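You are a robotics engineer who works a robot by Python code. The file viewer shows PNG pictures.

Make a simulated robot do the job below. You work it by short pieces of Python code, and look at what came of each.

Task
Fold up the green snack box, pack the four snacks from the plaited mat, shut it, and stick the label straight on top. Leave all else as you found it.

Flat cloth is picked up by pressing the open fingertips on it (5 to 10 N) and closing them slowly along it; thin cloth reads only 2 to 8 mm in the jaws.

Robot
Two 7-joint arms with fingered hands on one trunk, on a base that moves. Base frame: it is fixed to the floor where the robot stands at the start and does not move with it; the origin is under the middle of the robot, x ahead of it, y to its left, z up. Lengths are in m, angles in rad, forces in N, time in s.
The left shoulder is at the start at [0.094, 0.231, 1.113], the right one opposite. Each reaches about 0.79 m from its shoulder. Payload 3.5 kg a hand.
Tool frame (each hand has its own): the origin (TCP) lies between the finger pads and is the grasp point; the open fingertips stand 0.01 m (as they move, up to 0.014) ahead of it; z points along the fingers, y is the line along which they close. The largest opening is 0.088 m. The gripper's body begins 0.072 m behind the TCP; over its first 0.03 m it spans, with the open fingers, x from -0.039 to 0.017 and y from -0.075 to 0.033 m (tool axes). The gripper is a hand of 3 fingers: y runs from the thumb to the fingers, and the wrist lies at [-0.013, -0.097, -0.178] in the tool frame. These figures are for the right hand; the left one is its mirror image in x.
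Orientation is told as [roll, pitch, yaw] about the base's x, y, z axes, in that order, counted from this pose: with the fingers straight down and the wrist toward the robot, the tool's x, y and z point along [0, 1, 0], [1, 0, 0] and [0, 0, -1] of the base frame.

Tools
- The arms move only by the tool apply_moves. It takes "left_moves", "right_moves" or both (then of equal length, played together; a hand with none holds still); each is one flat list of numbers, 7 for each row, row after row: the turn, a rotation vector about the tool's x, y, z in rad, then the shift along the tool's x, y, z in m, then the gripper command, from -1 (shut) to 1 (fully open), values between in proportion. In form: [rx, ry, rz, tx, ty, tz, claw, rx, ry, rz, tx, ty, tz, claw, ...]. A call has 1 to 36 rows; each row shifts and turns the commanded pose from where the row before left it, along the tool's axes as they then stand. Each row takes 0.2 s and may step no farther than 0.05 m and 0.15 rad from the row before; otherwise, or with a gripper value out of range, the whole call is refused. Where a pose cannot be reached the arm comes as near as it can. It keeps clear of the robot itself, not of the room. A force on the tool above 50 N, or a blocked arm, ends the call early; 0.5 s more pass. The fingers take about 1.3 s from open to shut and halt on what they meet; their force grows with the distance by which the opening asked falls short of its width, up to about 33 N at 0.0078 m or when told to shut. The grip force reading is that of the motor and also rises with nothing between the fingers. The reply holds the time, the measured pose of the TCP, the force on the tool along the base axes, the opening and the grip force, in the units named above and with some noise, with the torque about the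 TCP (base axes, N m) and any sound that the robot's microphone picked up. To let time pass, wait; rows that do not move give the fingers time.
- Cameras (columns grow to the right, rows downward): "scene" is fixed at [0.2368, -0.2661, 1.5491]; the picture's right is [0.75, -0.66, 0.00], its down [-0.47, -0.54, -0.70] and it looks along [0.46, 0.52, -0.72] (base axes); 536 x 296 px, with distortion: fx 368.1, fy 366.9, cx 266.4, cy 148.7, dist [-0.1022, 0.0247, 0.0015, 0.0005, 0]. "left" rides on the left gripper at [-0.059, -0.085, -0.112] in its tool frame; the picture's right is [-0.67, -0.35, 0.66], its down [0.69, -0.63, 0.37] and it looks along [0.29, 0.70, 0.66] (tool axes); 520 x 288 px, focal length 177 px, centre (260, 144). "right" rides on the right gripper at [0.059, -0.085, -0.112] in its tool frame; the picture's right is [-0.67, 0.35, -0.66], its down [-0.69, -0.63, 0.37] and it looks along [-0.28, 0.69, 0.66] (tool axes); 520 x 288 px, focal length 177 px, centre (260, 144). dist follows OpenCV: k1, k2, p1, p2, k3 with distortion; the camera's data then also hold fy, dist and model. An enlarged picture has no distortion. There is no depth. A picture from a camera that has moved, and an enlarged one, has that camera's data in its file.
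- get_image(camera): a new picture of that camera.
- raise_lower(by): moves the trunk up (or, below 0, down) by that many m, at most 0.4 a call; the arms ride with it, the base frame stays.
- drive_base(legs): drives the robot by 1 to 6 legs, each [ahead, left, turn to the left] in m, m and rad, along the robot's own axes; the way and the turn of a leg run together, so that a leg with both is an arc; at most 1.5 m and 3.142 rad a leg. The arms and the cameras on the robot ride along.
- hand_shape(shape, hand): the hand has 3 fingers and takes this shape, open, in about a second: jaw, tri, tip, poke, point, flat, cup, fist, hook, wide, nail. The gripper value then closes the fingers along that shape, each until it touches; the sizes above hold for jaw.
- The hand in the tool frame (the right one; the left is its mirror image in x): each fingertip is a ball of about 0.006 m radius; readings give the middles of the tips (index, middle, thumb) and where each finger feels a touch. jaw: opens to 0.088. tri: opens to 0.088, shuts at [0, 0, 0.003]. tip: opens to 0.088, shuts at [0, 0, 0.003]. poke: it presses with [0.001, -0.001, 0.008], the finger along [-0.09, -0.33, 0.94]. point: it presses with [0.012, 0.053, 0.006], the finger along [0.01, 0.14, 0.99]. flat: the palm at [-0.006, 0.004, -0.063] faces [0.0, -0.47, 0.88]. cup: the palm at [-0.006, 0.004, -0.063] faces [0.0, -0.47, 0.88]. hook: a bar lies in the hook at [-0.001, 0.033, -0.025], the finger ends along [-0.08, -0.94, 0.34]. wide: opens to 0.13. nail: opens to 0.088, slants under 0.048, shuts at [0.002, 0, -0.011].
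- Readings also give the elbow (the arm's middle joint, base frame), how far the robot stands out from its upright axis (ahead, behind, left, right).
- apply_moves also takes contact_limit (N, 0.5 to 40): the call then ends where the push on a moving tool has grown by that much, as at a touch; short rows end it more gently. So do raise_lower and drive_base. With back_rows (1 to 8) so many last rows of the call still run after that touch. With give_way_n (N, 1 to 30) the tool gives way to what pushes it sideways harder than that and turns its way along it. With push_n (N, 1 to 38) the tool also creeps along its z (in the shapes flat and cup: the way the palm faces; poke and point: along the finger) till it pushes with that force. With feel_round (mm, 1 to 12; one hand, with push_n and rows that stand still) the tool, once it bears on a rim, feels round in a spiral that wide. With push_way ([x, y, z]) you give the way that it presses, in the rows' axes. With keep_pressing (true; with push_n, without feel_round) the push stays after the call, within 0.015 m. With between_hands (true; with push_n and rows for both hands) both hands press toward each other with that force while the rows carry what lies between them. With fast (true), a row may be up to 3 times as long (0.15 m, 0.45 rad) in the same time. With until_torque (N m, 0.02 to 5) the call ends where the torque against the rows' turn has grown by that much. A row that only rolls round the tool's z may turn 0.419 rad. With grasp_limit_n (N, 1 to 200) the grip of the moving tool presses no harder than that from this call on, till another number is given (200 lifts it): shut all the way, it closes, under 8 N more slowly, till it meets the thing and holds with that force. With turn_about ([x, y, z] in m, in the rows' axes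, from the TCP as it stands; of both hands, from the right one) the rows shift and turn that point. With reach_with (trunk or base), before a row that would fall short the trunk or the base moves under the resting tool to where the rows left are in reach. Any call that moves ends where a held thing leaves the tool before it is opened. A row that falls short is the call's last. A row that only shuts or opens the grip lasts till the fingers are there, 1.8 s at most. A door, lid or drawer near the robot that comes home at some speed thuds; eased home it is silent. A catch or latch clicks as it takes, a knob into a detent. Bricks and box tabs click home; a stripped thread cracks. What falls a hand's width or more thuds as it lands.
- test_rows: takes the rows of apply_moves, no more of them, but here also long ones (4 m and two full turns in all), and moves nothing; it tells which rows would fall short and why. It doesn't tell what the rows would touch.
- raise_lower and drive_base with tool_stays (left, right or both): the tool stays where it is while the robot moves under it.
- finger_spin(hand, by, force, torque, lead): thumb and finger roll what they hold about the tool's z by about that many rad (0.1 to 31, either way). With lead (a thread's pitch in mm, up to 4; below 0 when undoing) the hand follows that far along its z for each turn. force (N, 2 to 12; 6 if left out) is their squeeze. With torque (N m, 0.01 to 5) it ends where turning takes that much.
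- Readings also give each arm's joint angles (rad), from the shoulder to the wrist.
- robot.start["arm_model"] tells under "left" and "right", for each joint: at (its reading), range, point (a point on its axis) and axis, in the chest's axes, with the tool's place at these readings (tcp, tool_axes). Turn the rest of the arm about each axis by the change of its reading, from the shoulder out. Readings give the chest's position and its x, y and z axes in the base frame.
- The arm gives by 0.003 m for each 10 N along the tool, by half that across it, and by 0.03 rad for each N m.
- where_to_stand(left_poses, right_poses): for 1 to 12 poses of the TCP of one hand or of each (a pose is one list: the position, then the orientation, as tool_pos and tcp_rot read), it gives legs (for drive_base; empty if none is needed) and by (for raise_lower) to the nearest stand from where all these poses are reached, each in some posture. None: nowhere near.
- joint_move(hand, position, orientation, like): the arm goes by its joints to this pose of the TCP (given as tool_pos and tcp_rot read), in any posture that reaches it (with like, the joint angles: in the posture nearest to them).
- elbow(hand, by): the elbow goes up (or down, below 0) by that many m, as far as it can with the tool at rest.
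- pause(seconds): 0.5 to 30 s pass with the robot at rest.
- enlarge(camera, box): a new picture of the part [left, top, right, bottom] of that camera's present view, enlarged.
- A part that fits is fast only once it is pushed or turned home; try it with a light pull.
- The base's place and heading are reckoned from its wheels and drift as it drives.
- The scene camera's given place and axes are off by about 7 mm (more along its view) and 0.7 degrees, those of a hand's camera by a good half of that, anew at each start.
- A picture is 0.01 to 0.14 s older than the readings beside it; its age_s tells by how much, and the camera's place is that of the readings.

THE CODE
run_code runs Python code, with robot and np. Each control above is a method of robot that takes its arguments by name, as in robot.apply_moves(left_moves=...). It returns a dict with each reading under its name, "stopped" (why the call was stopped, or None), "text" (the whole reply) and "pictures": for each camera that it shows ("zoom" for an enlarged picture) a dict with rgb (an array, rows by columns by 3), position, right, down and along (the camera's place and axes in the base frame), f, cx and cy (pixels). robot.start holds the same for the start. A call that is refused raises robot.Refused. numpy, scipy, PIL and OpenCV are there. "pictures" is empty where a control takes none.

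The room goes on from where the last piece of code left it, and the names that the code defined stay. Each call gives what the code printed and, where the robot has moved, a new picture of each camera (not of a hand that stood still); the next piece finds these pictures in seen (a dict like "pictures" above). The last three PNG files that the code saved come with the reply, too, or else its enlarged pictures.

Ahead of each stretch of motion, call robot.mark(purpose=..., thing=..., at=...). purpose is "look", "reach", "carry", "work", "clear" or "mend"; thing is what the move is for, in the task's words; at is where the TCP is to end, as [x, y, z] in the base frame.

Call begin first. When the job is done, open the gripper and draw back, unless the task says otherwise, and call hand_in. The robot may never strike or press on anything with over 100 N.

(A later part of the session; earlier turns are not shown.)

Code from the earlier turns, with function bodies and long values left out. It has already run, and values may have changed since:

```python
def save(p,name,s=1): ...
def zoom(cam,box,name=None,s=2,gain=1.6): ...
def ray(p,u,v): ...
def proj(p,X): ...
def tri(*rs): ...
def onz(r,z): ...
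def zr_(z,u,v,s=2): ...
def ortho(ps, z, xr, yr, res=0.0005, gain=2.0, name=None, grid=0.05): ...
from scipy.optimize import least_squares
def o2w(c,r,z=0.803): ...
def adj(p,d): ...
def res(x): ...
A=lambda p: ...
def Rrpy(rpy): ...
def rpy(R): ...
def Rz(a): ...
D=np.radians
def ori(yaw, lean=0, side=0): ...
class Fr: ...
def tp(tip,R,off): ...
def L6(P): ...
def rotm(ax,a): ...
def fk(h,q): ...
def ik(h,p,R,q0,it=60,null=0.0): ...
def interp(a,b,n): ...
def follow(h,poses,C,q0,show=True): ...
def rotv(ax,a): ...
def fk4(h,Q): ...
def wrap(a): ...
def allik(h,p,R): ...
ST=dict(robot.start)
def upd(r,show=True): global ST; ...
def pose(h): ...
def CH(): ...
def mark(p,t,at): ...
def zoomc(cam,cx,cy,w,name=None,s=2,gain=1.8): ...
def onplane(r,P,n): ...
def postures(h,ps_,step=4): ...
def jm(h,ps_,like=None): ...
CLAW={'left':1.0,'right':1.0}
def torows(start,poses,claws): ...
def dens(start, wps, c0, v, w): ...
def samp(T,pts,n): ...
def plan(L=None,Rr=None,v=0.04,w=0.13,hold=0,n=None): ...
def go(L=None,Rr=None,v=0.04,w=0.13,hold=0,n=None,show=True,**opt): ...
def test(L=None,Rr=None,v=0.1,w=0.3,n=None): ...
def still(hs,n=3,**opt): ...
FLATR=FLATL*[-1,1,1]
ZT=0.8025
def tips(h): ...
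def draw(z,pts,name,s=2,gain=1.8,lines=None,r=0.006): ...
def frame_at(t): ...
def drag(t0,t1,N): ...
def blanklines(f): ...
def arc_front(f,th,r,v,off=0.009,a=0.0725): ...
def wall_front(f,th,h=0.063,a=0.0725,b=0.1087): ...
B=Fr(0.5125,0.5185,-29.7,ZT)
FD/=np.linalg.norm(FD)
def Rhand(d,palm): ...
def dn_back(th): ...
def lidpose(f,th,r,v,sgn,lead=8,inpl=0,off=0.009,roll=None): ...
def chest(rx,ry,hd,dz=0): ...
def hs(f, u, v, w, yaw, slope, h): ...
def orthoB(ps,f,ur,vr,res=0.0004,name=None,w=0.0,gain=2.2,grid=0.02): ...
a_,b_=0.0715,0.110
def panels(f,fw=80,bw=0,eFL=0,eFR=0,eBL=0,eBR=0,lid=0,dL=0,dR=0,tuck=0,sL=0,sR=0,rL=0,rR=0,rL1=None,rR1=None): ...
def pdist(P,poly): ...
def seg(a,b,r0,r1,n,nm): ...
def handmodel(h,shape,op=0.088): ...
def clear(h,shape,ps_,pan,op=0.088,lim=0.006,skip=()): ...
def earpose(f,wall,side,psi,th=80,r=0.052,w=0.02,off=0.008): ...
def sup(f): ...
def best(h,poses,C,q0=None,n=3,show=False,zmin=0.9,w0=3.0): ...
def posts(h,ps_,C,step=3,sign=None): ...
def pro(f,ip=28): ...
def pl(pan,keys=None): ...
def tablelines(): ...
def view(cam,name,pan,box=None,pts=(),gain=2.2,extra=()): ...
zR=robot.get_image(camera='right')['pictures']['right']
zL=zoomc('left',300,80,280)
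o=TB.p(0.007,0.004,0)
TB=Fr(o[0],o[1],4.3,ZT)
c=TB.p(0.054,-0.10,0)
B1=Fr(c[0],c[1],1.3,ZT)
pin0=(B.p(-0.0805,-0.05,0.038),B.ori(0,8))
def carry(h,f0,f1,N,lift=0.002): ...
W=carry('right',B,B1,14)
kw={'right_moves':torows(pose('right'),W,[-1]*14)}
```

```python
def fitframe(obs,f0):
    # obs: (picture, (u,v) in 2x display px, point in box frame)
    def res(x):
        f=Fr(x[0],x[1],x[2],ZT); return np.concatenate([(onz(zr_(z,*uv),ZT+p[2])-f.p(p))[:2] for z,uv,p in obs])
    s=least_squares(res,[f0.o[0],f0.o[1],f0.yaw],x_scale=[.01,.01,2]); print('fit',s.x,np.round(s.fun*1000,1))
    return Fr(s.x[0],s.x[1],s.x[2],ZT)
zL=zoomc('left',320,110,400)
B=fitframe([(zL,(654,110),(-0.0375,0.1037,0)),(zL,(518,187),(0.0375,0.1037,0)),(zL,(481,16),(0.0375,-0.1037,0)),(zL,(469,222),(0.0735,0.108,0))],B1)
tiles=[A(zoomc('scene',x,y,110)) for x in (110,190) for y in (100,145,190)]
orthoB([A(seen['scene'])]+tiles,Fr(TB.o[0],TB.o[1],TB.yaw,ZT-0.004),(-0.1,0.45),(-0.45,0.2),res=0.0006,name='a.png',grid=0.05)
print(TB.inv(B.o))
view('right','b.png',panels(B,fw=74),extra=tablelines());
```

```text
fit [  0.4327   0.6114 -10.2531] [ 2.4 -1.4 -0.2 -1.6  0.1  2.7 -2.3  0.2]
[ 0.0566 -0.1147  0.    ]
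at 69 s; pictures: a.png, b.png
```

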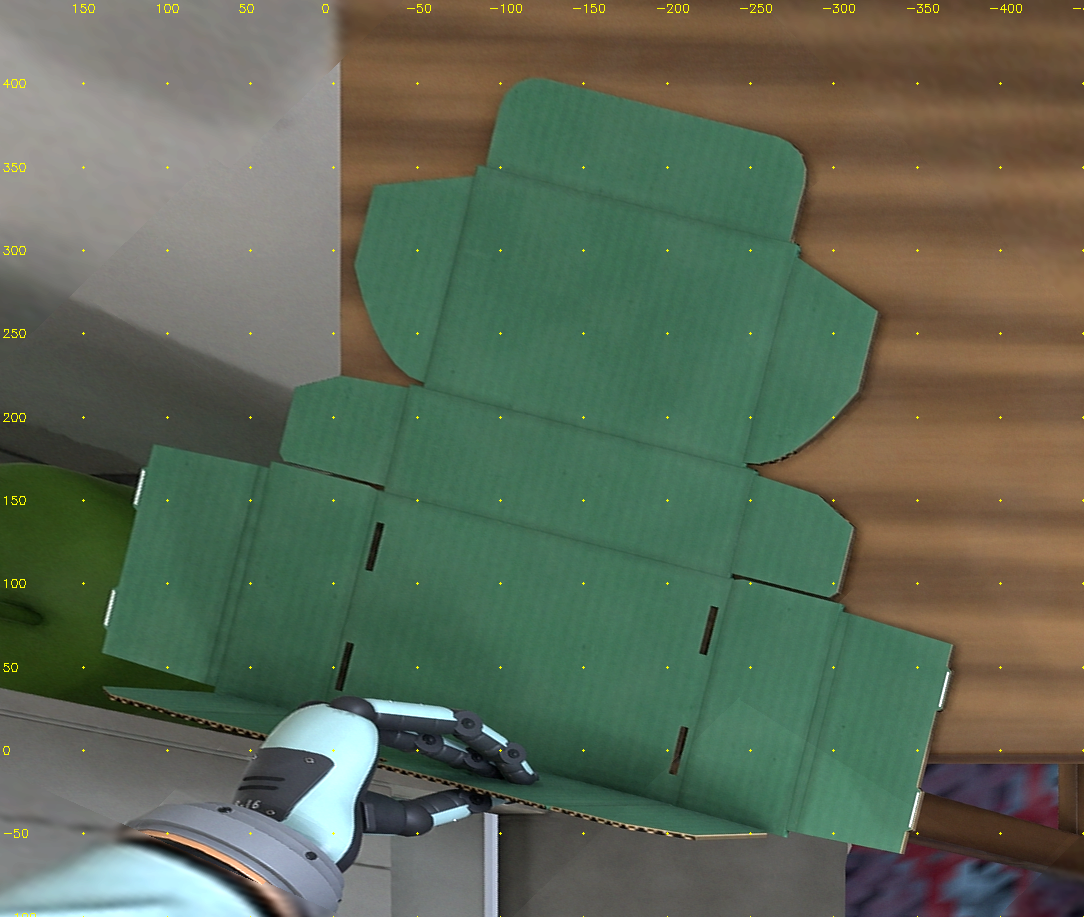

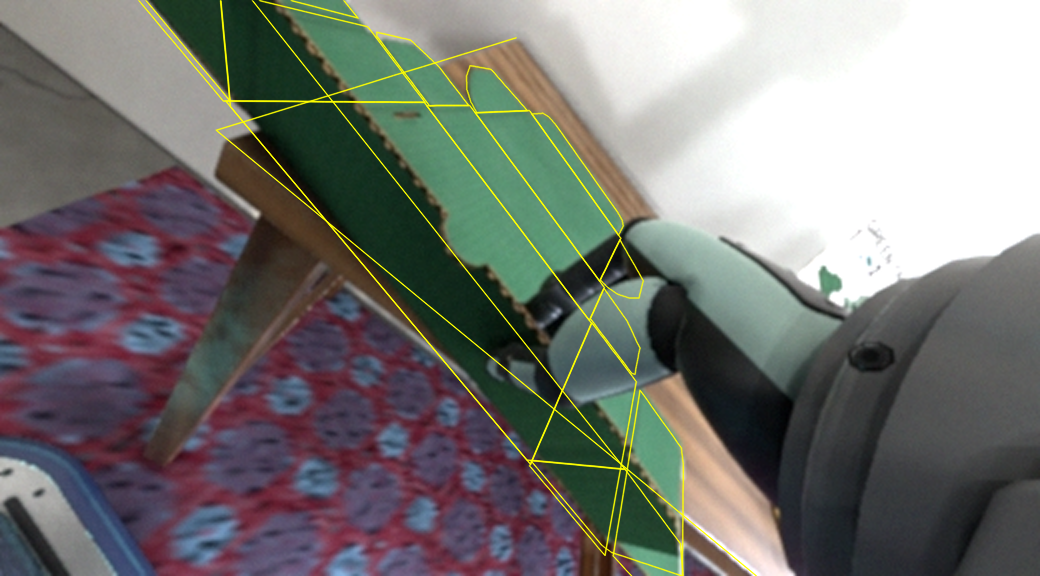

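```python
P,R=pose('right'); mark('carry','green snack box',P)
go(None,[(P+[-0.002,0.001,0.001],Rz(D(7))@R),(P+[-0.003,0.002,0],Rz(D(14))@R)],w=0.05)
zL=view('left','a.png',panels(B1,fw=78),(320,110,400),extra=tablelines());
```

```text
t=70.0 stopped=None
 left p=[0.5571 0.8789 0.8897] rpy=[ -0.2  -0.3 -72.1] F=[0.0, 0.0, 0.7] M=[-0.02, 0.03, -0.02] op=0.0805 g=0.1 q=[ 0.12  0.88  0.    1.9   1.75 -1.54 -0.2 ]
 right p=[0.3475 0.5771 0.8412] rpy=[ 0.2 -7.7 15. ] F=[0.3, -0.7, 0.5] M=[0.04, -0.05, -0.08] op=0.0 g=19.5 q=[ 0.52  0.67 -1.24  2.3   0.41 -1.49  1.43]
  right_touch: [[0.0065, 0.0009, 0.0039], [-0.009, -0.0016, 0.0025], [0.0, -0.0031, 0.0023]]
  right joints allow a turn about the tool's z of: [1.222, -2.618]
at 70 s; pictures: scene, right, a.png
```

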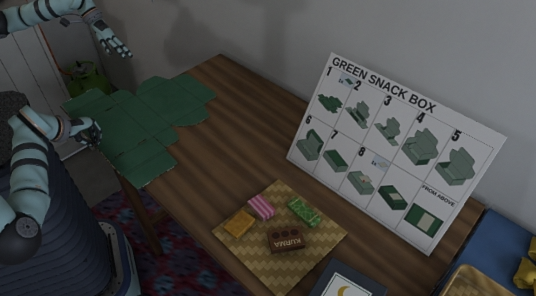

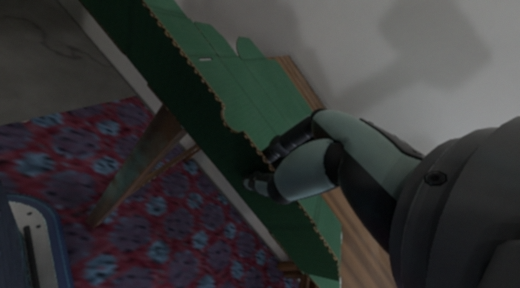

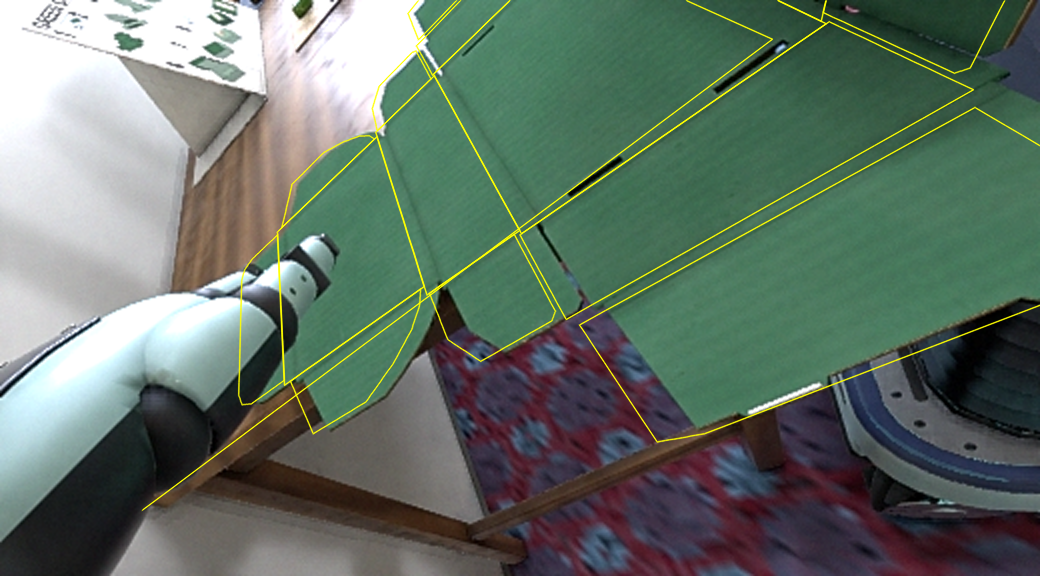

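```python
P,R=pose('right'); mark('carry','green snack box',P+[0.01,0,0])
go(None,[(P+[0.0105,0.0005,0],R)],v=0.006,show=False)
P,R=pose('right')
hold0=tp(B1.p(0.015,-0.005,0.03),B1.ori(90,12),FLATR)
mark('reach','green snack box',hold0[0])
Rw=[(P,R,-0.55),(P+[0,0,0.012],R,-0.3),(P+[0.005,-0.005,0.047],Rz(D(5))@R,-0.2),(B1.p(-0.02,-0.08,0.08),B1.ori(55,10),0.3),(hold0[0]+[0,0,0.012],hold0[1],0.8)]
go(None,Rw,show=False)
upd(robot.hand_shape(shape='flat',hand='right')); CLAW['right']=1.0
zL=view('left','a.png',panels(B1,fw=76),(320,110,400),extra=tablelines()); view('right','b.png',panels(B1,fw=76),extra=tablelines());
```

```text
t=75.8 stopped=None
 left p=[0.5569 0.8787 0.891 ] rpy=[ -0.1  -0.3 -72.1] F=[0.4, -0.2, -0.4] M=[0.01, 0.0, 0.02] op=0.0805 g=0.1 q=[ 0.12  0.88  0.    1.91  1.75 -1.54 -0.19]
 right p=[0.4344 0.5372 0.809 ] rpy=[ -0.2 -11.7  91.7] F=[0.2, 0.1, 0.3] M=[-0.02, -0.01, 0.01] op=0.0803 g=0.0 q=[ 1.04  0.7  -1.41  1.45  2.38 -0.94 -1.21]
at 76 s; pictures: scene, right, a.png, b.png
```

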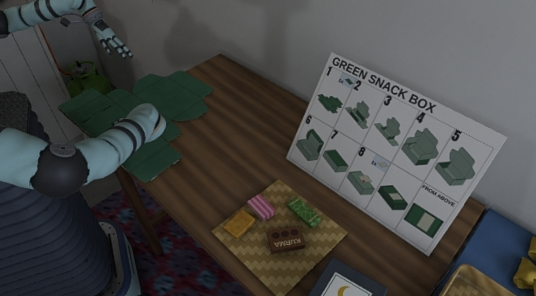

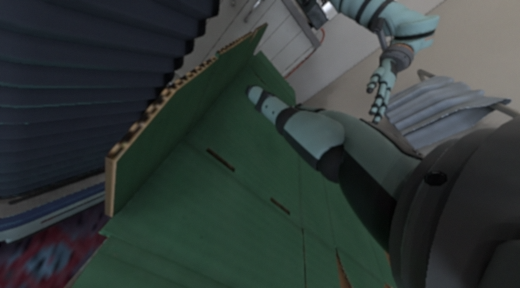

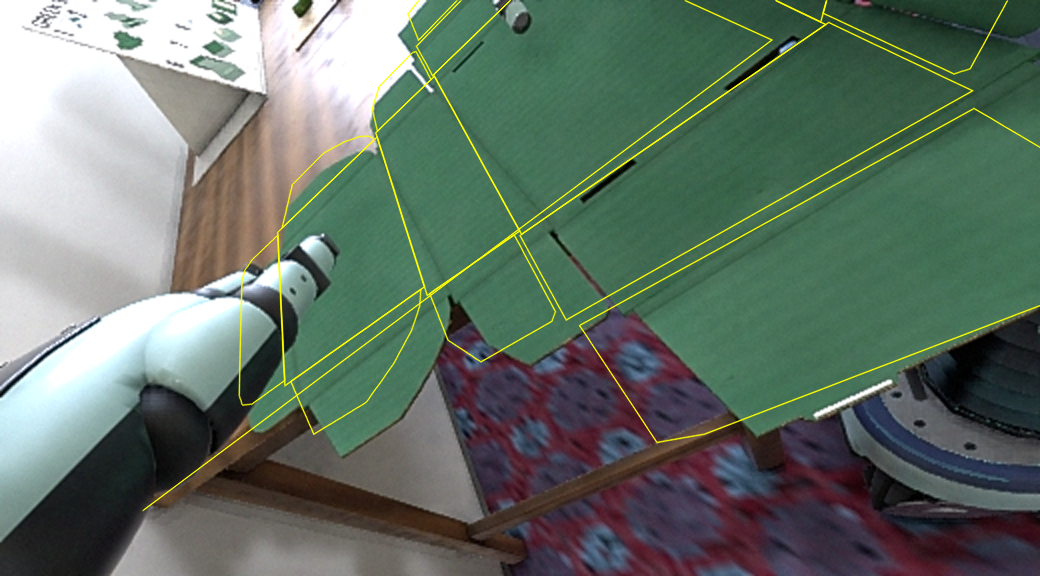

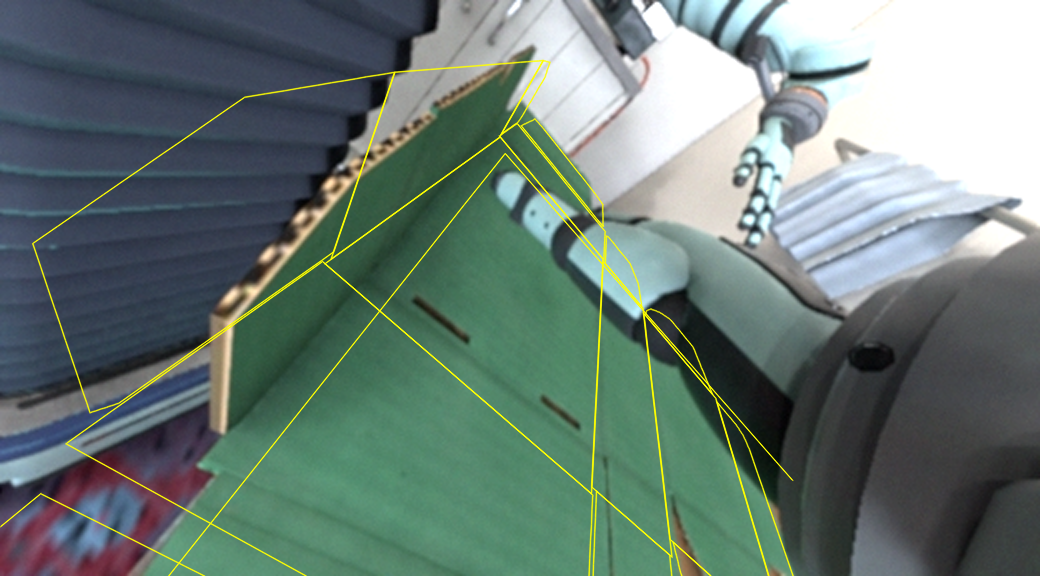

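```python
zR=robot.get_image(camera='right')['pictures']['right']
B=fitframe([(zL,(761,63),(-0.0375,0.1037,0)),(zL,(609,181),(0.0375,0.1037,0)),(zL,(468,57),(0.0375,-0.1037,0)),(zL,(552,232),(0.0735,0.108,0)),
  (zR,(441,320),(-0.0375,-0.1037,0)),(zR,(560,412),(0.0375,-0.1037,0)),(zR,(605,457),(0.0735,-0.108,0))],B1)
print(TB.inv(B.o), B.yaw-TB.yaw)
for nm,p in(('dust tip',(0.2,0.156,0)),('lid edge',(0.2,0.099,0)),('wall corner',(0.1375,0.107,0)),('FL',(-a_,b_,0)),('FR',(-a_,-b_,0)),('R flap front',(-0.0725,-0.176,0)),('R flap end',(-0.065,-0.247,0))): print(nm,TB.inv(B.p(p)))
view('left','a.png',panels(B,fw=76),(320,110,400),extra=tablelines()); view('right','b.png',panels(B,fw=76),extra=tablelines());
```

```text
fit [0.4253 0.6368 6.9905] [ 2.5 -1.7 -0.2 -1.7 -1.   2.2 -1.4 -2.   1.8  1.  -0.4  1.5 -1.3  0.6]
[ 0.0511 -0.0888  0.    ] 2.690485451755446
dust tip [0.2436 0.0764 0.    ]
lid edge [0.2463 0.0195 0.    ]
wall corner [0.1834 0.0245 0.    ]
FL [-0.0255  0.0177  0.    ]
FR [-0.0151 -0.202   0.    ]
R flap front [-0.013 -0.268  0.   ]
R flap end [-0.0022 -0.3386  0.    ]
at 76 s; pictures: a.png, b.png
```

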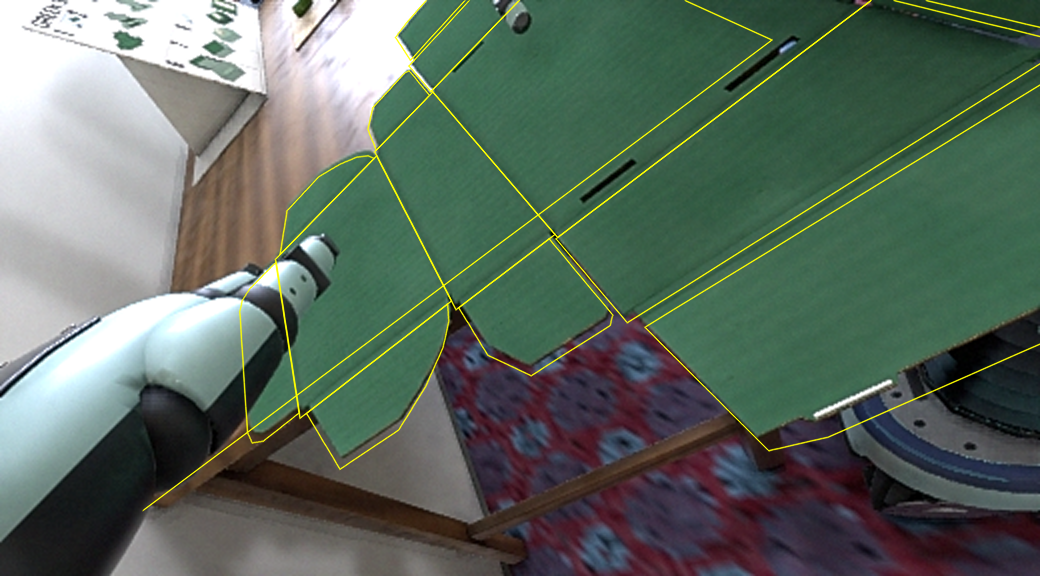

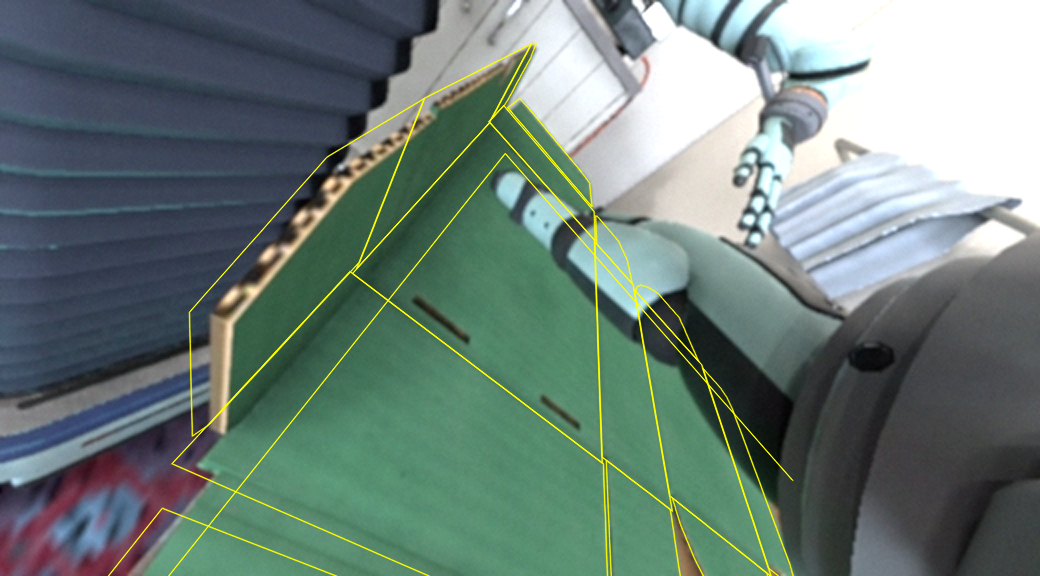

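```python
def pro(f,ip=24): return [(0,lidpose(f,0,0.13,0.19,-1,-15,ip,-0.02,0)),(0,lidpose(f,0,0.13,0.185,-1,-6,ip,0.028,10)),(0,lidpose(f,0,0.13,0.105,-1,-3,ip,0.026,12)),(0,lidpose(f,0,0.13,0.10,-1,0,ip,0.011,12)),(12,lidpose(f,12,0.13,0.095,-1,6,ip-3,0.009,25)),(30,lidpose(f,30,0.12,0.088,-1,12,ip-8,0.009,45)),(60,lidpose(f,60,0.09,0.085,-1,18,0,0.009,70)),(85,lidpose(f,85,0.056,0.08,-1,22,-15,0.009,88)),(110,lidpose(f,110,0.054,0.08,-1,24,-18,0.009,108)),(136,lidpose(f,136,0.053,0.08,-1,27,-18,0.009,126))]
PP=pro(B)
prev=(0,pose('left'))
for th,ps_ in PP:
    for k,q in enumerate(interp(prev[1],ps_,2)):
        t=prev[0]+(th-prev[0])*(k+1)/2; print(t,clear('left','flat',q,panels(B,bw=t,fw=77),lim=0.008))
    prev=(th,ps_)
best('left',[pose('left')]+[p for _,p in PP],CH(),ST['left_joint angles'],show=True,n=2);
test([p for _,p in PP]);
```

```text
0.0 
0.0 
0.0 
0.0 
0.0 
0.0 
0.0 mid-dustL:6
0.0 mid-dustL:-1 midtip-dustL:2 midtip-lid:2 mid-lid:3 idx-dustL:7
6.0 mid-dustL:-1 midtip-lid:-0 midtip-dustL:-0 mid-lid:1 idx-dustL:7
12.0 mid-dustL:-0 midtip-lid:-0 mid-lid:-0 midtip-dustL:1
21.0 midtip-lid:-1 mid-lid:-1 mid-dustL:-1 midtip-dustL:2
30.0 midtip-lid:0 mid-lid:1 mid-dustL:2 midtip-dustL:6
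45.0 midtip-lid:1 mid-lid:2 mid-dustL:4
60.0 midtip-lid:1 mid-lid:2 mid-dustL:5
72.5 midtip-lid:4 mid-lid:5 midtip-back:5 mid-back:7 mid-dustL:8
85.0 midtip-back:2 mid-back:4 midtip-lid:5 mid-lid:5
97.5 midtip-back:1 mid-back:3 mid-lid:6 midtip-lid:6
110.0 midtip-back:2 mid-back:5 mid-lid:7 midtip-lid:7
123.0 midtip-back:1 mid-back:4 mid-lid:8
136.0 midtip-back:3 mid-back:5
cost 1.8
left [ 0.13  0.81  0.05  1.9   1.75 -1.62 -0.18] [0.29 1.11 1.  ] 0.62
left [-0.03  0.28  0.45  1.49  1.82 -1.4  -1.04] [0.2  1.01 0.92] 0.68
left [ 0.13  0.17  0.65  1.09  1.93 -1.51 -1.58] [0.24 0.97 0.91] 0.58
left [ 0.2   0.02  0.65  1.1   1.82 -1.41 -1.67] [0.24 0.92 0.91] 0.42
left [ 0.2   0.01  0.65  1.12  1.87 -1.43 -1.68] [0.24 0.91 0.91] 0.41
left [ 0.28  0.08  0.65  0.93  2.12 -1.55 -1.98] [0.27 0.92 0.92] 0.48
left [ 0.38  0.14  0.65  0.77  2.34 -1.81 -2.26] [0.31 0.93 0.93] 0.52
left [ 0.38  0.24  0.45  0.96  2.44 -2.05 -2.35] [0.32 0.95 0.94] 0.43
left [ 0.29  0.23  0.35  1.34  2.19 -2.06 -2.34] [0.29 0.96 0.93] 0.63
left [ 0.16  0.14  0.35  1.72  1.98 -2.02 -2.46] [0.25 0.95 0.91] 0.54
left [ 0.01 -0.01  0.35  2.    1.76 -1.97 -2.69] [0.19 0.92 0.9 ] 0.31
every row is in reach
left fingertips at the last pose, as now bent (base frame): [[0.468, 0.737, 0.836], [0.456, 0.72, 0.846], [0.487, 0.777, 0.841]]
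at 76 s; pictures: scene
```

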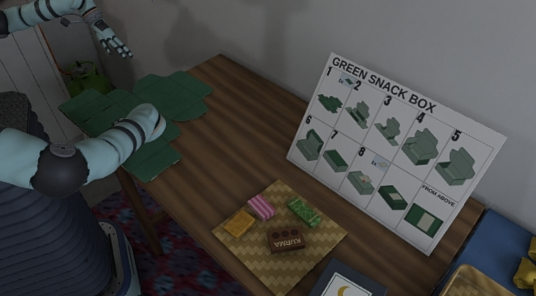

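```python
hold=tp(B.p(0.015,-0.005,0.0075),B.ori(90,12),FLATR)
mark('reach','back wall of the box',PP[2][1][0])
go([p for _,p in PP[:3]],[hold],v=0.035,show=False)
still(['right'],10,push_n=10,push_way=[0,-0.2,0.98],keep_pressing=True)
print(B.inv(tips('right')),B.inv(tips('left')))
mark('work','back wall of the box',PP[7][1][0])
go([p for _,p in PP[3:8]],v=0.018,w=0.1,hold=3)
print(np.array(ST['left_mean force'])@B.R,B.inv(tips('left')),B.inv(tips('right')))
view('right','a.png',panels(B,fw=76,bw=85)); view('scene','b.png',panels(B,fw=76,bw=85),(130,100,200));
```

```text
t=80.8 stopped=None
 left p=[0.5876 0.8164 0.7054] rpy=[ 14.5 -39.  -68.8] F=[0.7, -0.2, 0.2] M=[0.01, 0.05, -0.01] op=0.0805 g=0.0 q=[ 0.12  0.16  0.37  1.1   2.   -1.2  -1.74]
 right p=[0.4446 0.5511 0.7663] rpy=[ -0.1 -13.9  96.9] F=[-0.9, -2.0, 9.4] M=[0.82, 0.07, 0.09] op=0.0804 g=0.1 q=[ 0.98  0.51 -1.35  1.14  2.47 -1.12 -1.38]
  left_mean force: [0.12, -0.06, 0.05]
  right_mean force: [-0.31, -0.74, 5.37]
  right_still pressing with: 10
  right_touch: [[0.0103, 0.0805, -0.0196], [-0.0097, 0.0908, -0.016], None]
  right joints allow a turn about the tool's z of: [0.698, -3.142]
[[-0.0012 -0.015   0.0061]
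 [ 0.018  -0.0021  0.004 ]
 [-0.0256 -0.0507  0.0127]] [[ 0.1814  0.1047 -0.033 ]
 [ 0.203   0.1034 -0.0276]
 [ 0.1461  0.1299 -0.0431]]
t=85.5 stopped=None
 left p=[0.5856 0.7643 0.8512] rpy=[  76.4    3.7 -149.6] F=[2.4, 1.0, 1.2] M=[0.0, 0.12, 0.02] op=0.0805 g=0.1 q=[ 0.27  0.26  0.32  1.35  2.21 -2.03 -2.35]
 right p=[0.4431 0.5538 0.7685] rpy=[ -0.2 -14.   97.2] F=[-1.3, 0.9, 10.0] M=[0.75, -0.06, 0.16] op=0.0804 g=0.1 q=[ 0.98  0.52 -1.35  1.16  2.47 -1.12 -1.38]
  left_mean force: [3.35, 0.26, 0.65]
  left_touch: [None, [0.0117, 0.0967, -0.0186], None]
  right_mean force: [-1.43, 1.8, 10.4]
  right_still pressing with: 10
  right_touch: [None, [-0.009, 0.0885, -0.013], None]
  left joints allow a turn about the tool's z of: [1.047, -3.84]
[ 3.3567 -0.1496  0.65  ] [[0.0923 0.0955 0.0385]
 [0.085  0.0867 0.0562]
 [0.113  0.1314 0.0221]] [[-0.0024 -0.0124  0.006 ]
 [ 0.0164 -0.0015  0.0026]
 [-0.027  -0.048   0.0149]]
at 86 s; pictures: scene, right, left, a.png, b.png
```

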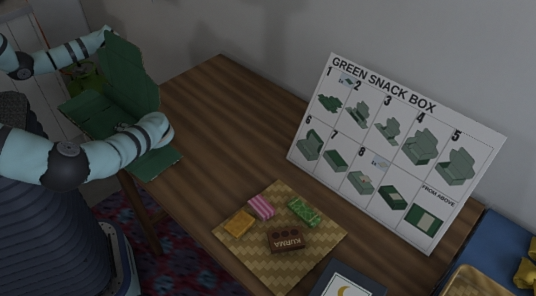

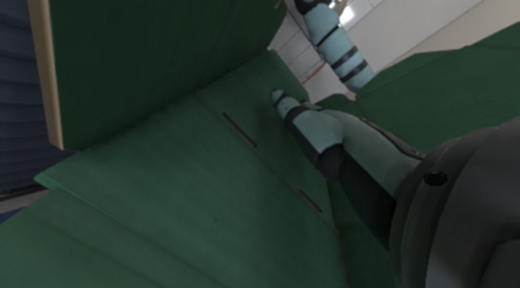

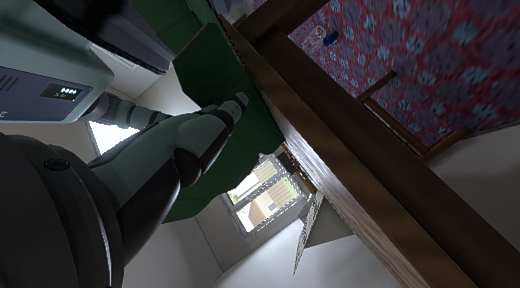

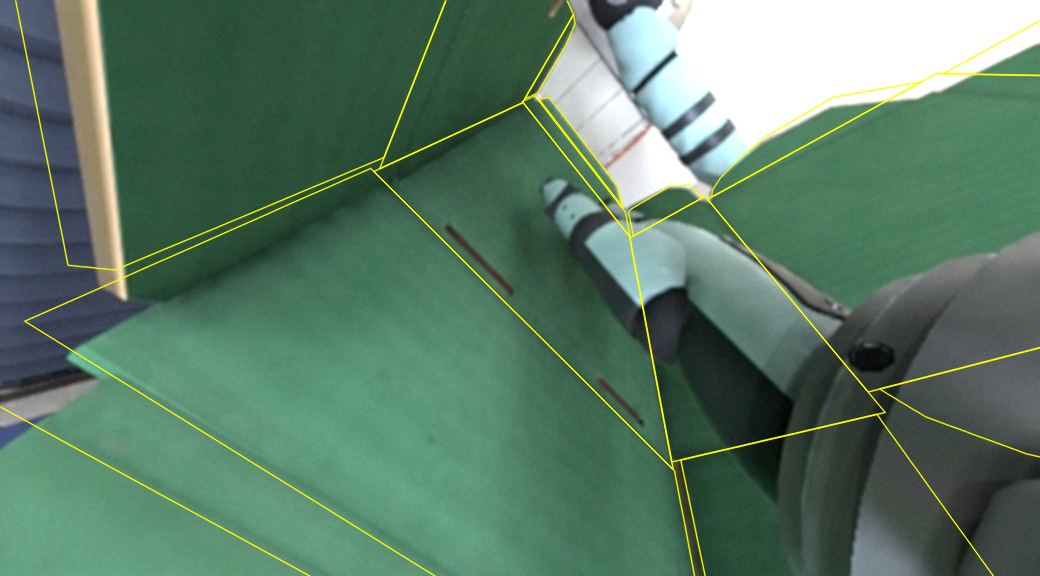

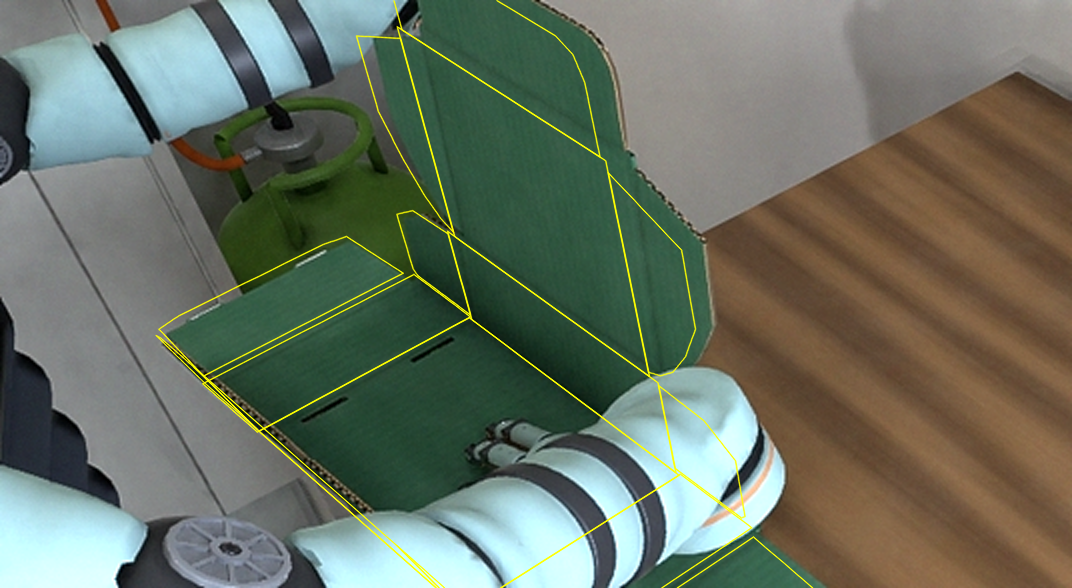

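```python
P,R=pose('right'); t0=B.inv(tips('right'))[1]
def hold_at(u,v): return (P+B.R@np.array([u-t0[0],v-t0[1],0]),R)
for th,u,v in((85,0.016,0),(100,0.005,-0.03),(110,-0.005,-0.045),(125,-0.015,-0.06),(138,-0.02,-0.065),(138,-0.022,-0.075)):
    print(th,u,v,clear('right','flat',hold_at(u,v),panels(B,bw=th,lid=3,fw=77),lim=0.012,skip=('base','outerR','innerR')))
```

```text
85 0.016 0 idx-table:-1 midtip-table:-0 mid-table:3
100 0.005 -0.03 idx-table:-1 midtip-table:-0 mid-table:3
110 -0.005 -0.045 idx-table:-1 midtip-table:-0 mid-table:3
125 -0.015 -0.06 idx-table:-1 midtip-table:-0 mid-table:3 thumb-front:9 thumb-earFR:9
138 -0.02 -0.065 idx-table:-1 midtip-table:-0 mid-table:3 thumb-earFR:4 thumb-front:5 palm-dustR:8
138 -0.022 -0.075 idx-table:-1 midtip-table:-0 thumb-earFR:2 mid-table:3 thumb-front:9
at 86 s; pictures: none, as the robot has not moved
```

```python
def lp(th): return lidpose(B,th,0.052,0.078,-1,24+(th-110)*0.11,-18,0.009,108+(th-110)*0.69)
mark('work','back wall of the box',lp(138)[0])
go([lp(98),lp(110),lp(120),lp(128)],[hold_at(0.005,-0.03),hold_at(-0.017,-0.065)],n=9)
go([lp(134),lp(140),lp(146)],v=0.004,w=0.03,contact_limit=3.5)
print(B.inv(tips('left')),B.inv(tips('right')))
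r=upd(robot.pause(seconds=3.0),False); print(np.array(r['left_contact_force'])@B.R,r['left_moment'],r['right_contact_force'],B.inv(tips('left'))[1])
view('scene','a.png',panels(B,fw=76,bw=136),(130,120,200)); view('right','b.png',panels(B,fw=76,bw=136));
```

```text
t=87.8 stopped=None
 left p=[0.5358 0.7502 0.8942] rpy=[  84.1   35.9 -145.5] F=[0.0, 0.8, 0.1] M=[-0.04, -0.03, 0.01] op=0.0805 g=0.0 q=[ 0.01  0.21  0.21  1.92  1.83 -1.74 -2.67]
 right p=[0.4164 0.4855 0.7694] rpy=[ -0.3 -13.6  96.7] F=[1.7, 3.1, 9.7] M=[0.65, 0.02, -0.04] op=0.0001 g=0.0 q=[ 0.92  0.69 -1.31  1.26  2.5  -1.18 -1.43]
  left_touch: [None, [0.0149, 0.0901, -0.0183], None]
  right_touch: [None, [-0.01, 0.0864, -0.0119], None]
  left joints allow a turn about the tool's z of: [4.887, -4.712]
  right joints allow a turn about the tool's z of: [0.873, -3.142]
t=90.0 stopped=None
 left p=[0.5106 0.7494 0.8989] rpy=[  89.8   48.  -140. ] F=[-0.1, 2.1, -1.1] M=[0.11, -0.08, -0.09] op=0.0805 g=0.1 q=[-0.13  0.23  0.11  2.08  1.64 -1.51 -2.87]
 right p=[0.4176 0.4849 0.7702] rpy=[ -0.2 -13.7  96.5] F=[1.2, 0.2, 7.9] M=[0.72, 0.02, -0.11] op=0.0001 g=0.1 q=[ 0.92  0.69 -1.31  1.25  2.51 -1.18 -1.43]
  left_touch: [None, [0.0118, 0.063, -0.0279], None]
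  right_touch: [None, [-0.009, 0.0882, -0.0139], None]
  left joints allow a turn about the tool's z of: [4.538, -2.793]
[[0.0482 0.0932 0.0298]
 [0.0361 0.0776 0.0376]
 [0.0703 0.131  0.0378]] [[-0.0359 -0.0753  0.0081]
 [-0.016  -0.0666  0.0039]
 [-0.0603 -0.1127  0.0164]]
[ 0.1826  1.4888 -1.6   ] [0.09, -0.07, -0.08] [1.3, -0.2, 8.3] [0.0367 0.0754 0.0382]
at 93 s; pictures: scene, right, left, a.png, b.png
```

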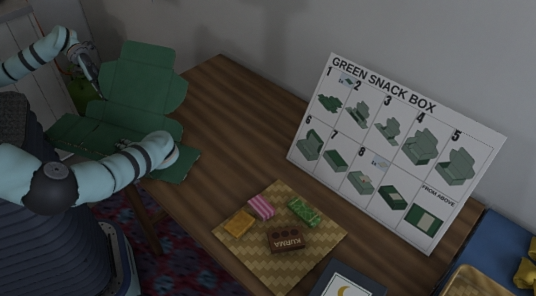

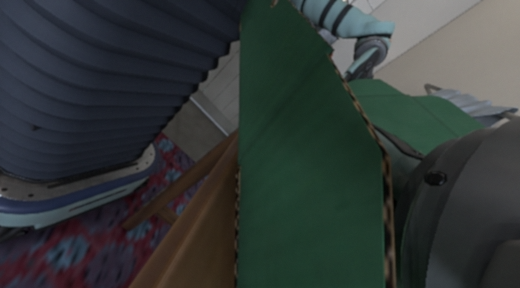

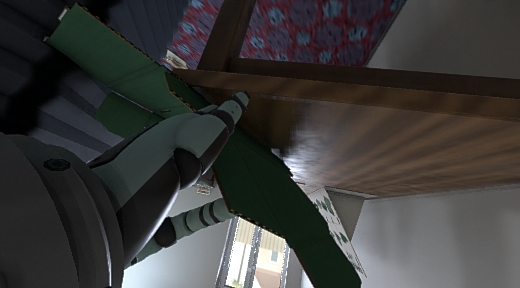

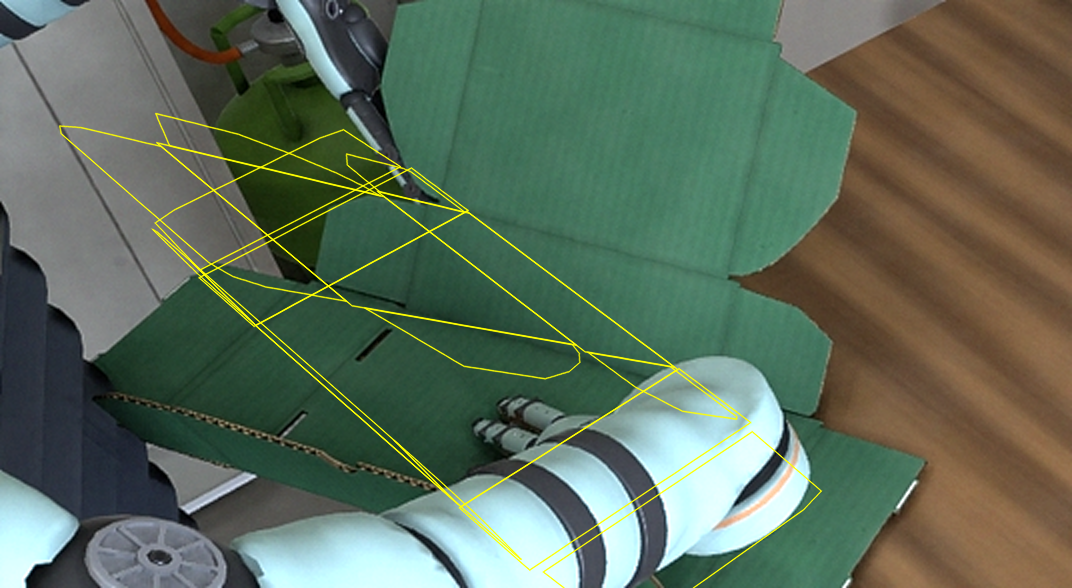

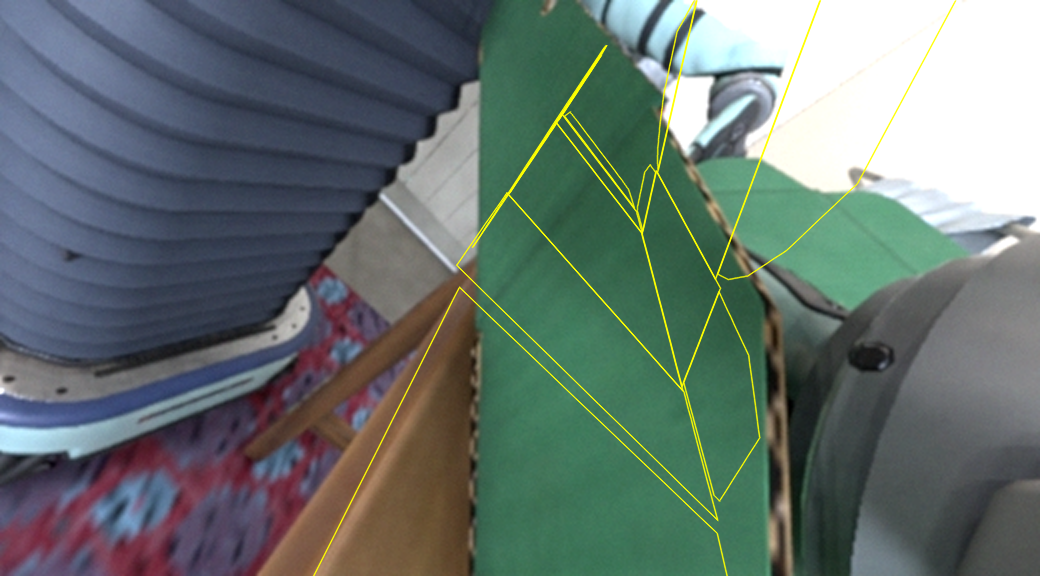

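```python
zs=A(zoomc('scene',125,125,190,'b.png',gain=2.4))
tiles=[A(zoomc('scene',x,y,110)) for x in (90,170) for y in (100,145,190)]
SC=Fr(*TB.p(-0.007,-0.004,0)[:2],TB.yaw,ZT-0.004)   # table frame as the scene camera sees it
orthoB([A(seen['scene'])]+tiles,SC,(-0.25,0.35),(-0.45,0.2),res=0.0006,name='a.png',grid=0.05)
print(TB.inv(tips('right')),TB.inv(tips('left')))
```

```text
[[ 0.0197 -0.1663  0.0075]
 [ 0.0396 -0.1582  0.0032]
 [-0.0028 -0.2048  0.0158]] [[ 0.0956  0.0043  0.0305]
 [ 0.0843 -0.0117  0.0382]
 [ 0.116   0.0431  0.0384]]
at 93 s; pictures: b.png, a.png
```

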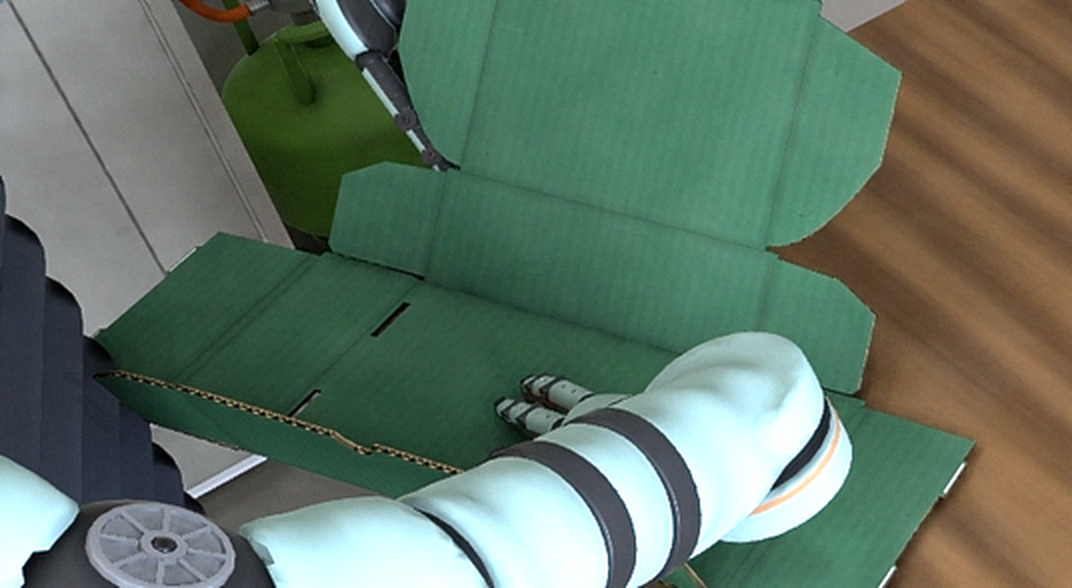

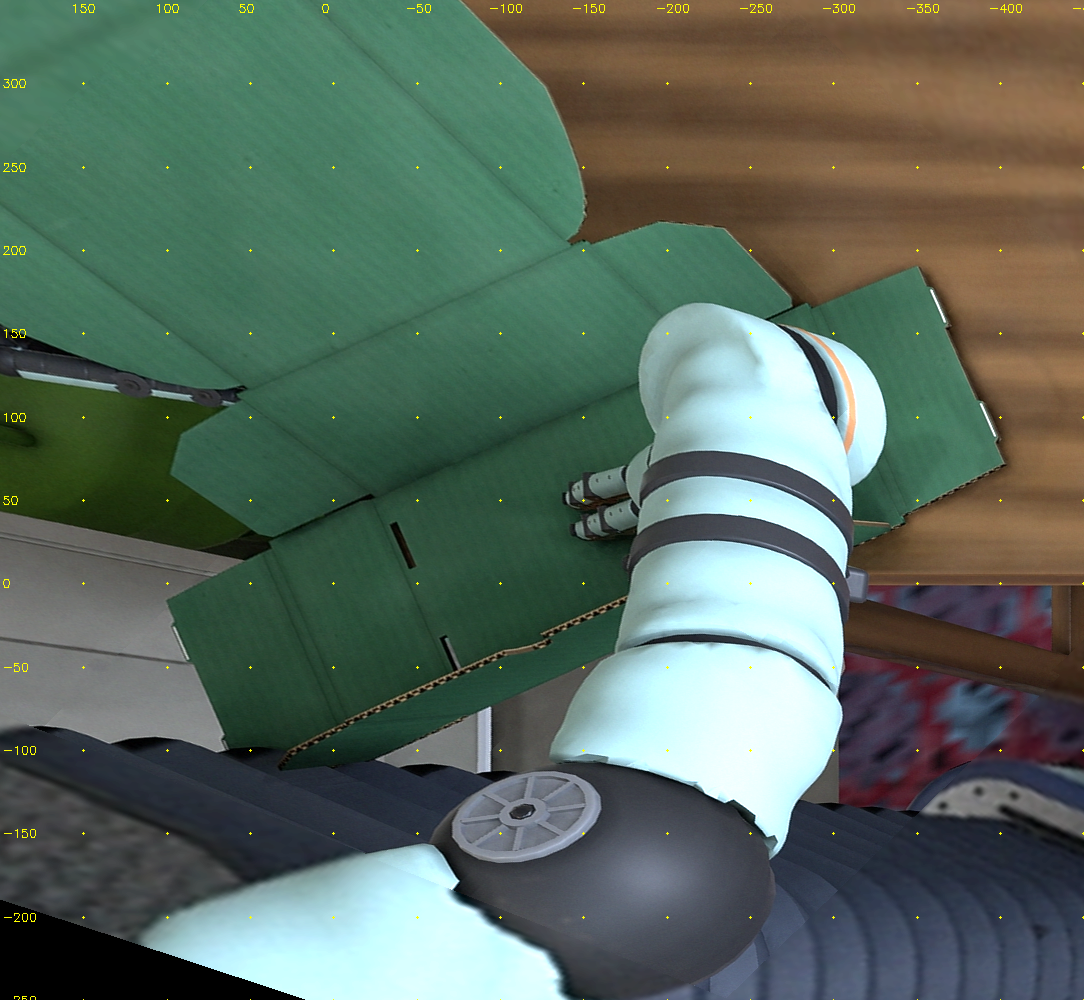

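```python
c=TB.p(0.026,-0.154,0); B=Fr(c[0],c[1],TB.yaw+22.8,ZT)
P,R=pose('left'); fd=R@FD; print(fd)
Lw=[(P-fd*0.035+[0.006,0,-0.004],R),(P-fd*0.085+[0.012,0.01,-0.002],R)]
for q in Lw: print(clear('left','flat',q,panels(B,bw=45,fw=77),lim=0.01))
mark('mend','green snack box',Lw[-1][0])
go(Lw,v=0.02)
view('scene','a.png',panels(Fr(*(B.o+[-0.007,-0.004,0])[:2],B.yaw,ZT-0.004),fw=76,bw=45),(135,115,220)); view('right','b.png',panels(B,fw=76,bw=45));
```

```text
[ 0.0648 -0.8372 -0.5431]
midtip-earBL:4 midtip-dustL:5 mid-dustL:6 mid-earBL:8

t=94.5 stopped=None
 left p=[0.5171 0.8302 0.9425] rpy=[  90.    47.8 -139.9] F=[0.2, -0.9, -1.1] M=[-0.03, -0.02, 0.02] op=0.0805 g=0.1 q=[-0.18  0.45  0.29  2.13  1.94 -1.57 -2.82]
 right p=[0.4191 0.4849 0.7699] rpy=[ -0.2 -13.7  96.5] F=[0.9, -0.6, 7.9] M=[0.7, 0.08, -0.11] op=0.0001 g=0.1 q=[ 0.92  0.69 -1.31  1.25  2.51 -1.18 -1.43]
  right_touch: [None, [-0.009, 0.088, -0.013], None]
  left joints allow a turn about the tool's z of: [0.349, -4.887]
at 94 s; pictures: scene, left, a.png, b.png
```

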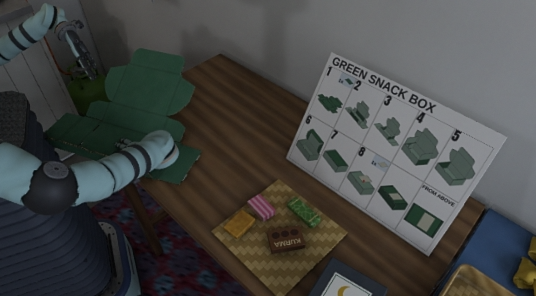

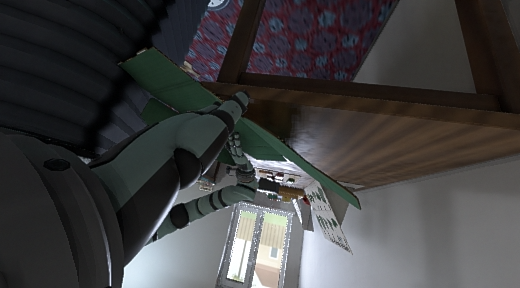

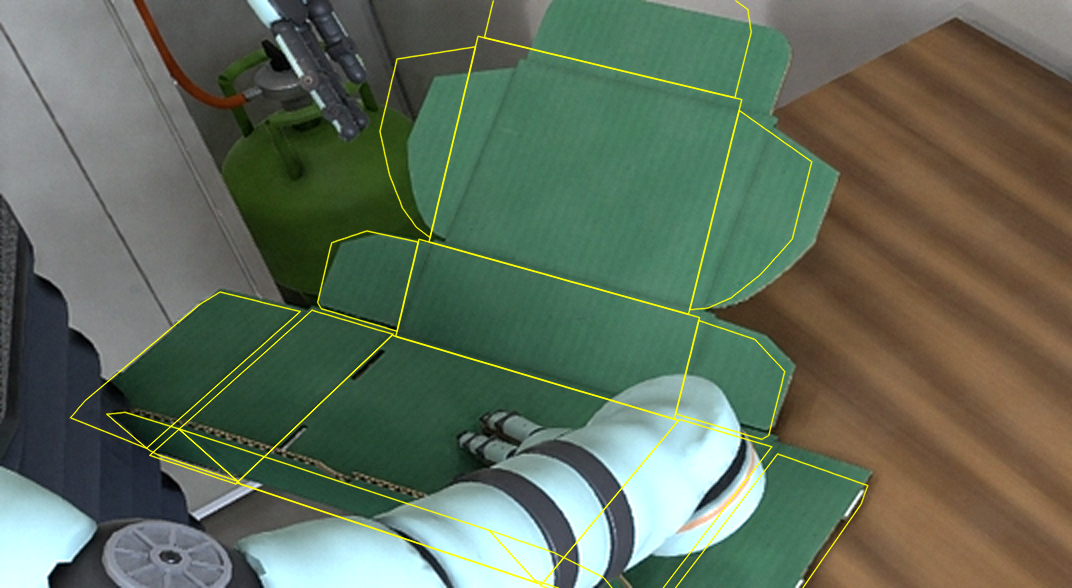

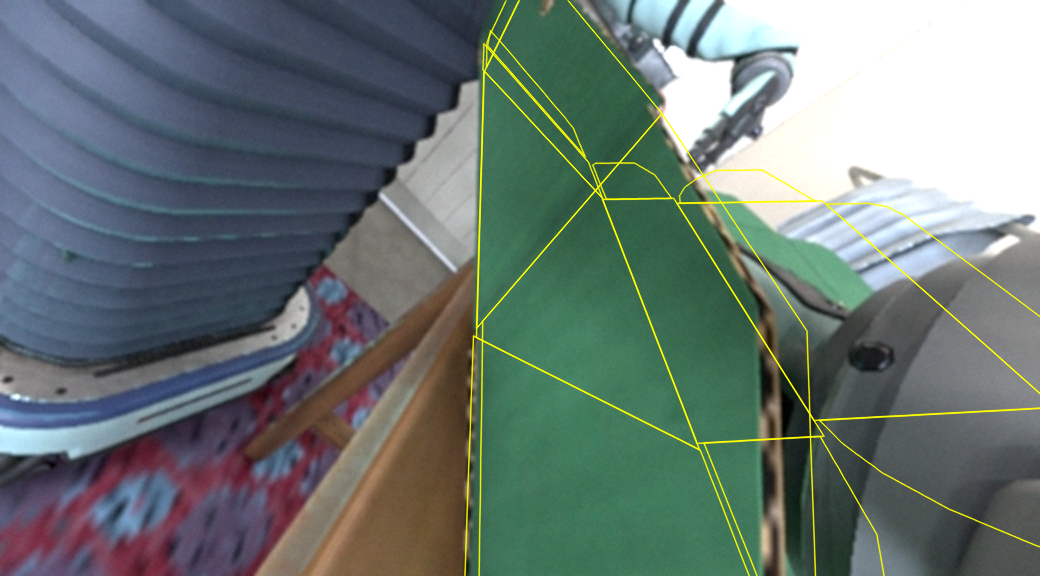

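```python
P,R=pose('right')
pin=(B.p(-0.0795,-0.005,0.036),B.ori(0,5))
Rw=[(P+[0.004,0,0.035],R),(P+[0,0.005,0.085],B.ori(55,8)),(pin[0]+[0,0,0.065],pin[1])]
for q in interp(pose('right'),Rw[0],2)+interp(Rw[0],Rw[1],2)+interp(Rw[1],Rw[2],3): print(clear('right','flat',q,panels(B,bw=33,fw=79),lim=0.008))
test(None,Rw+[pin])
mark('mend','green snack box',pin[0])
go(None,Rw,show=False)
upd(robot.hand_shape(shape='jaw',hand='right'),False); CLAW['right']=1.0
go(None,[(pin[0]+[0,0,0.03],pin[1],0.1),pin+(-0.3,)],v=0.02,show=False)
r=upd(robot.apply_moves(right_moves=[0,0,0,0,0,0,-1],grasp_limit_n=24)); CLAW['right']=-1
view('right','a.png',panels(B,fw=79,bw=33));
```

```text
every row is in reach
right fingertips at the last pose, as now bent (base frame): [[0.401, 0.575, 0.862], [0.416, 0.562, 0.857], [0.357, 0.58, 0.875]]
t=101.2 stopped=None
 left p=[0.5175 0.8282 0.9426] rpy=[  89.9   47.7 -139.8] F=[-0.5, -0.8, 0.8] M=[-0.01, 0.02, -0.01] op=0.0805 g=0.2 q=[-0.18  0.45  0.29  2.13  1.93 -1.57 -2.82]
 right p=[0.3379 0.5304 0.8403] rpy=[-0.3 -4.8 27.1] F=[0.2, 0.1, 1.4] M=[0.04, -0.05, -0.04] op=0.0 g=24.1 q=[ 0.68  0.94 -1.33  2.33  0.51 -1.15  1.24]
  left_mean force: [0.1, 0.05, -0.07]
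  right_mean force: [-0.15, -0.14, 0.15]
  right_touch: [[0.0048, -0.0002, 0.0044], [-0.0102, 0.0003, 0.0032], [0.0002, -0.0044, 0.0017]]
  right joints allow a turn about the tool's z of: [1.745, -2.793]
at 101 s; pictures: scene, right, a.png
```

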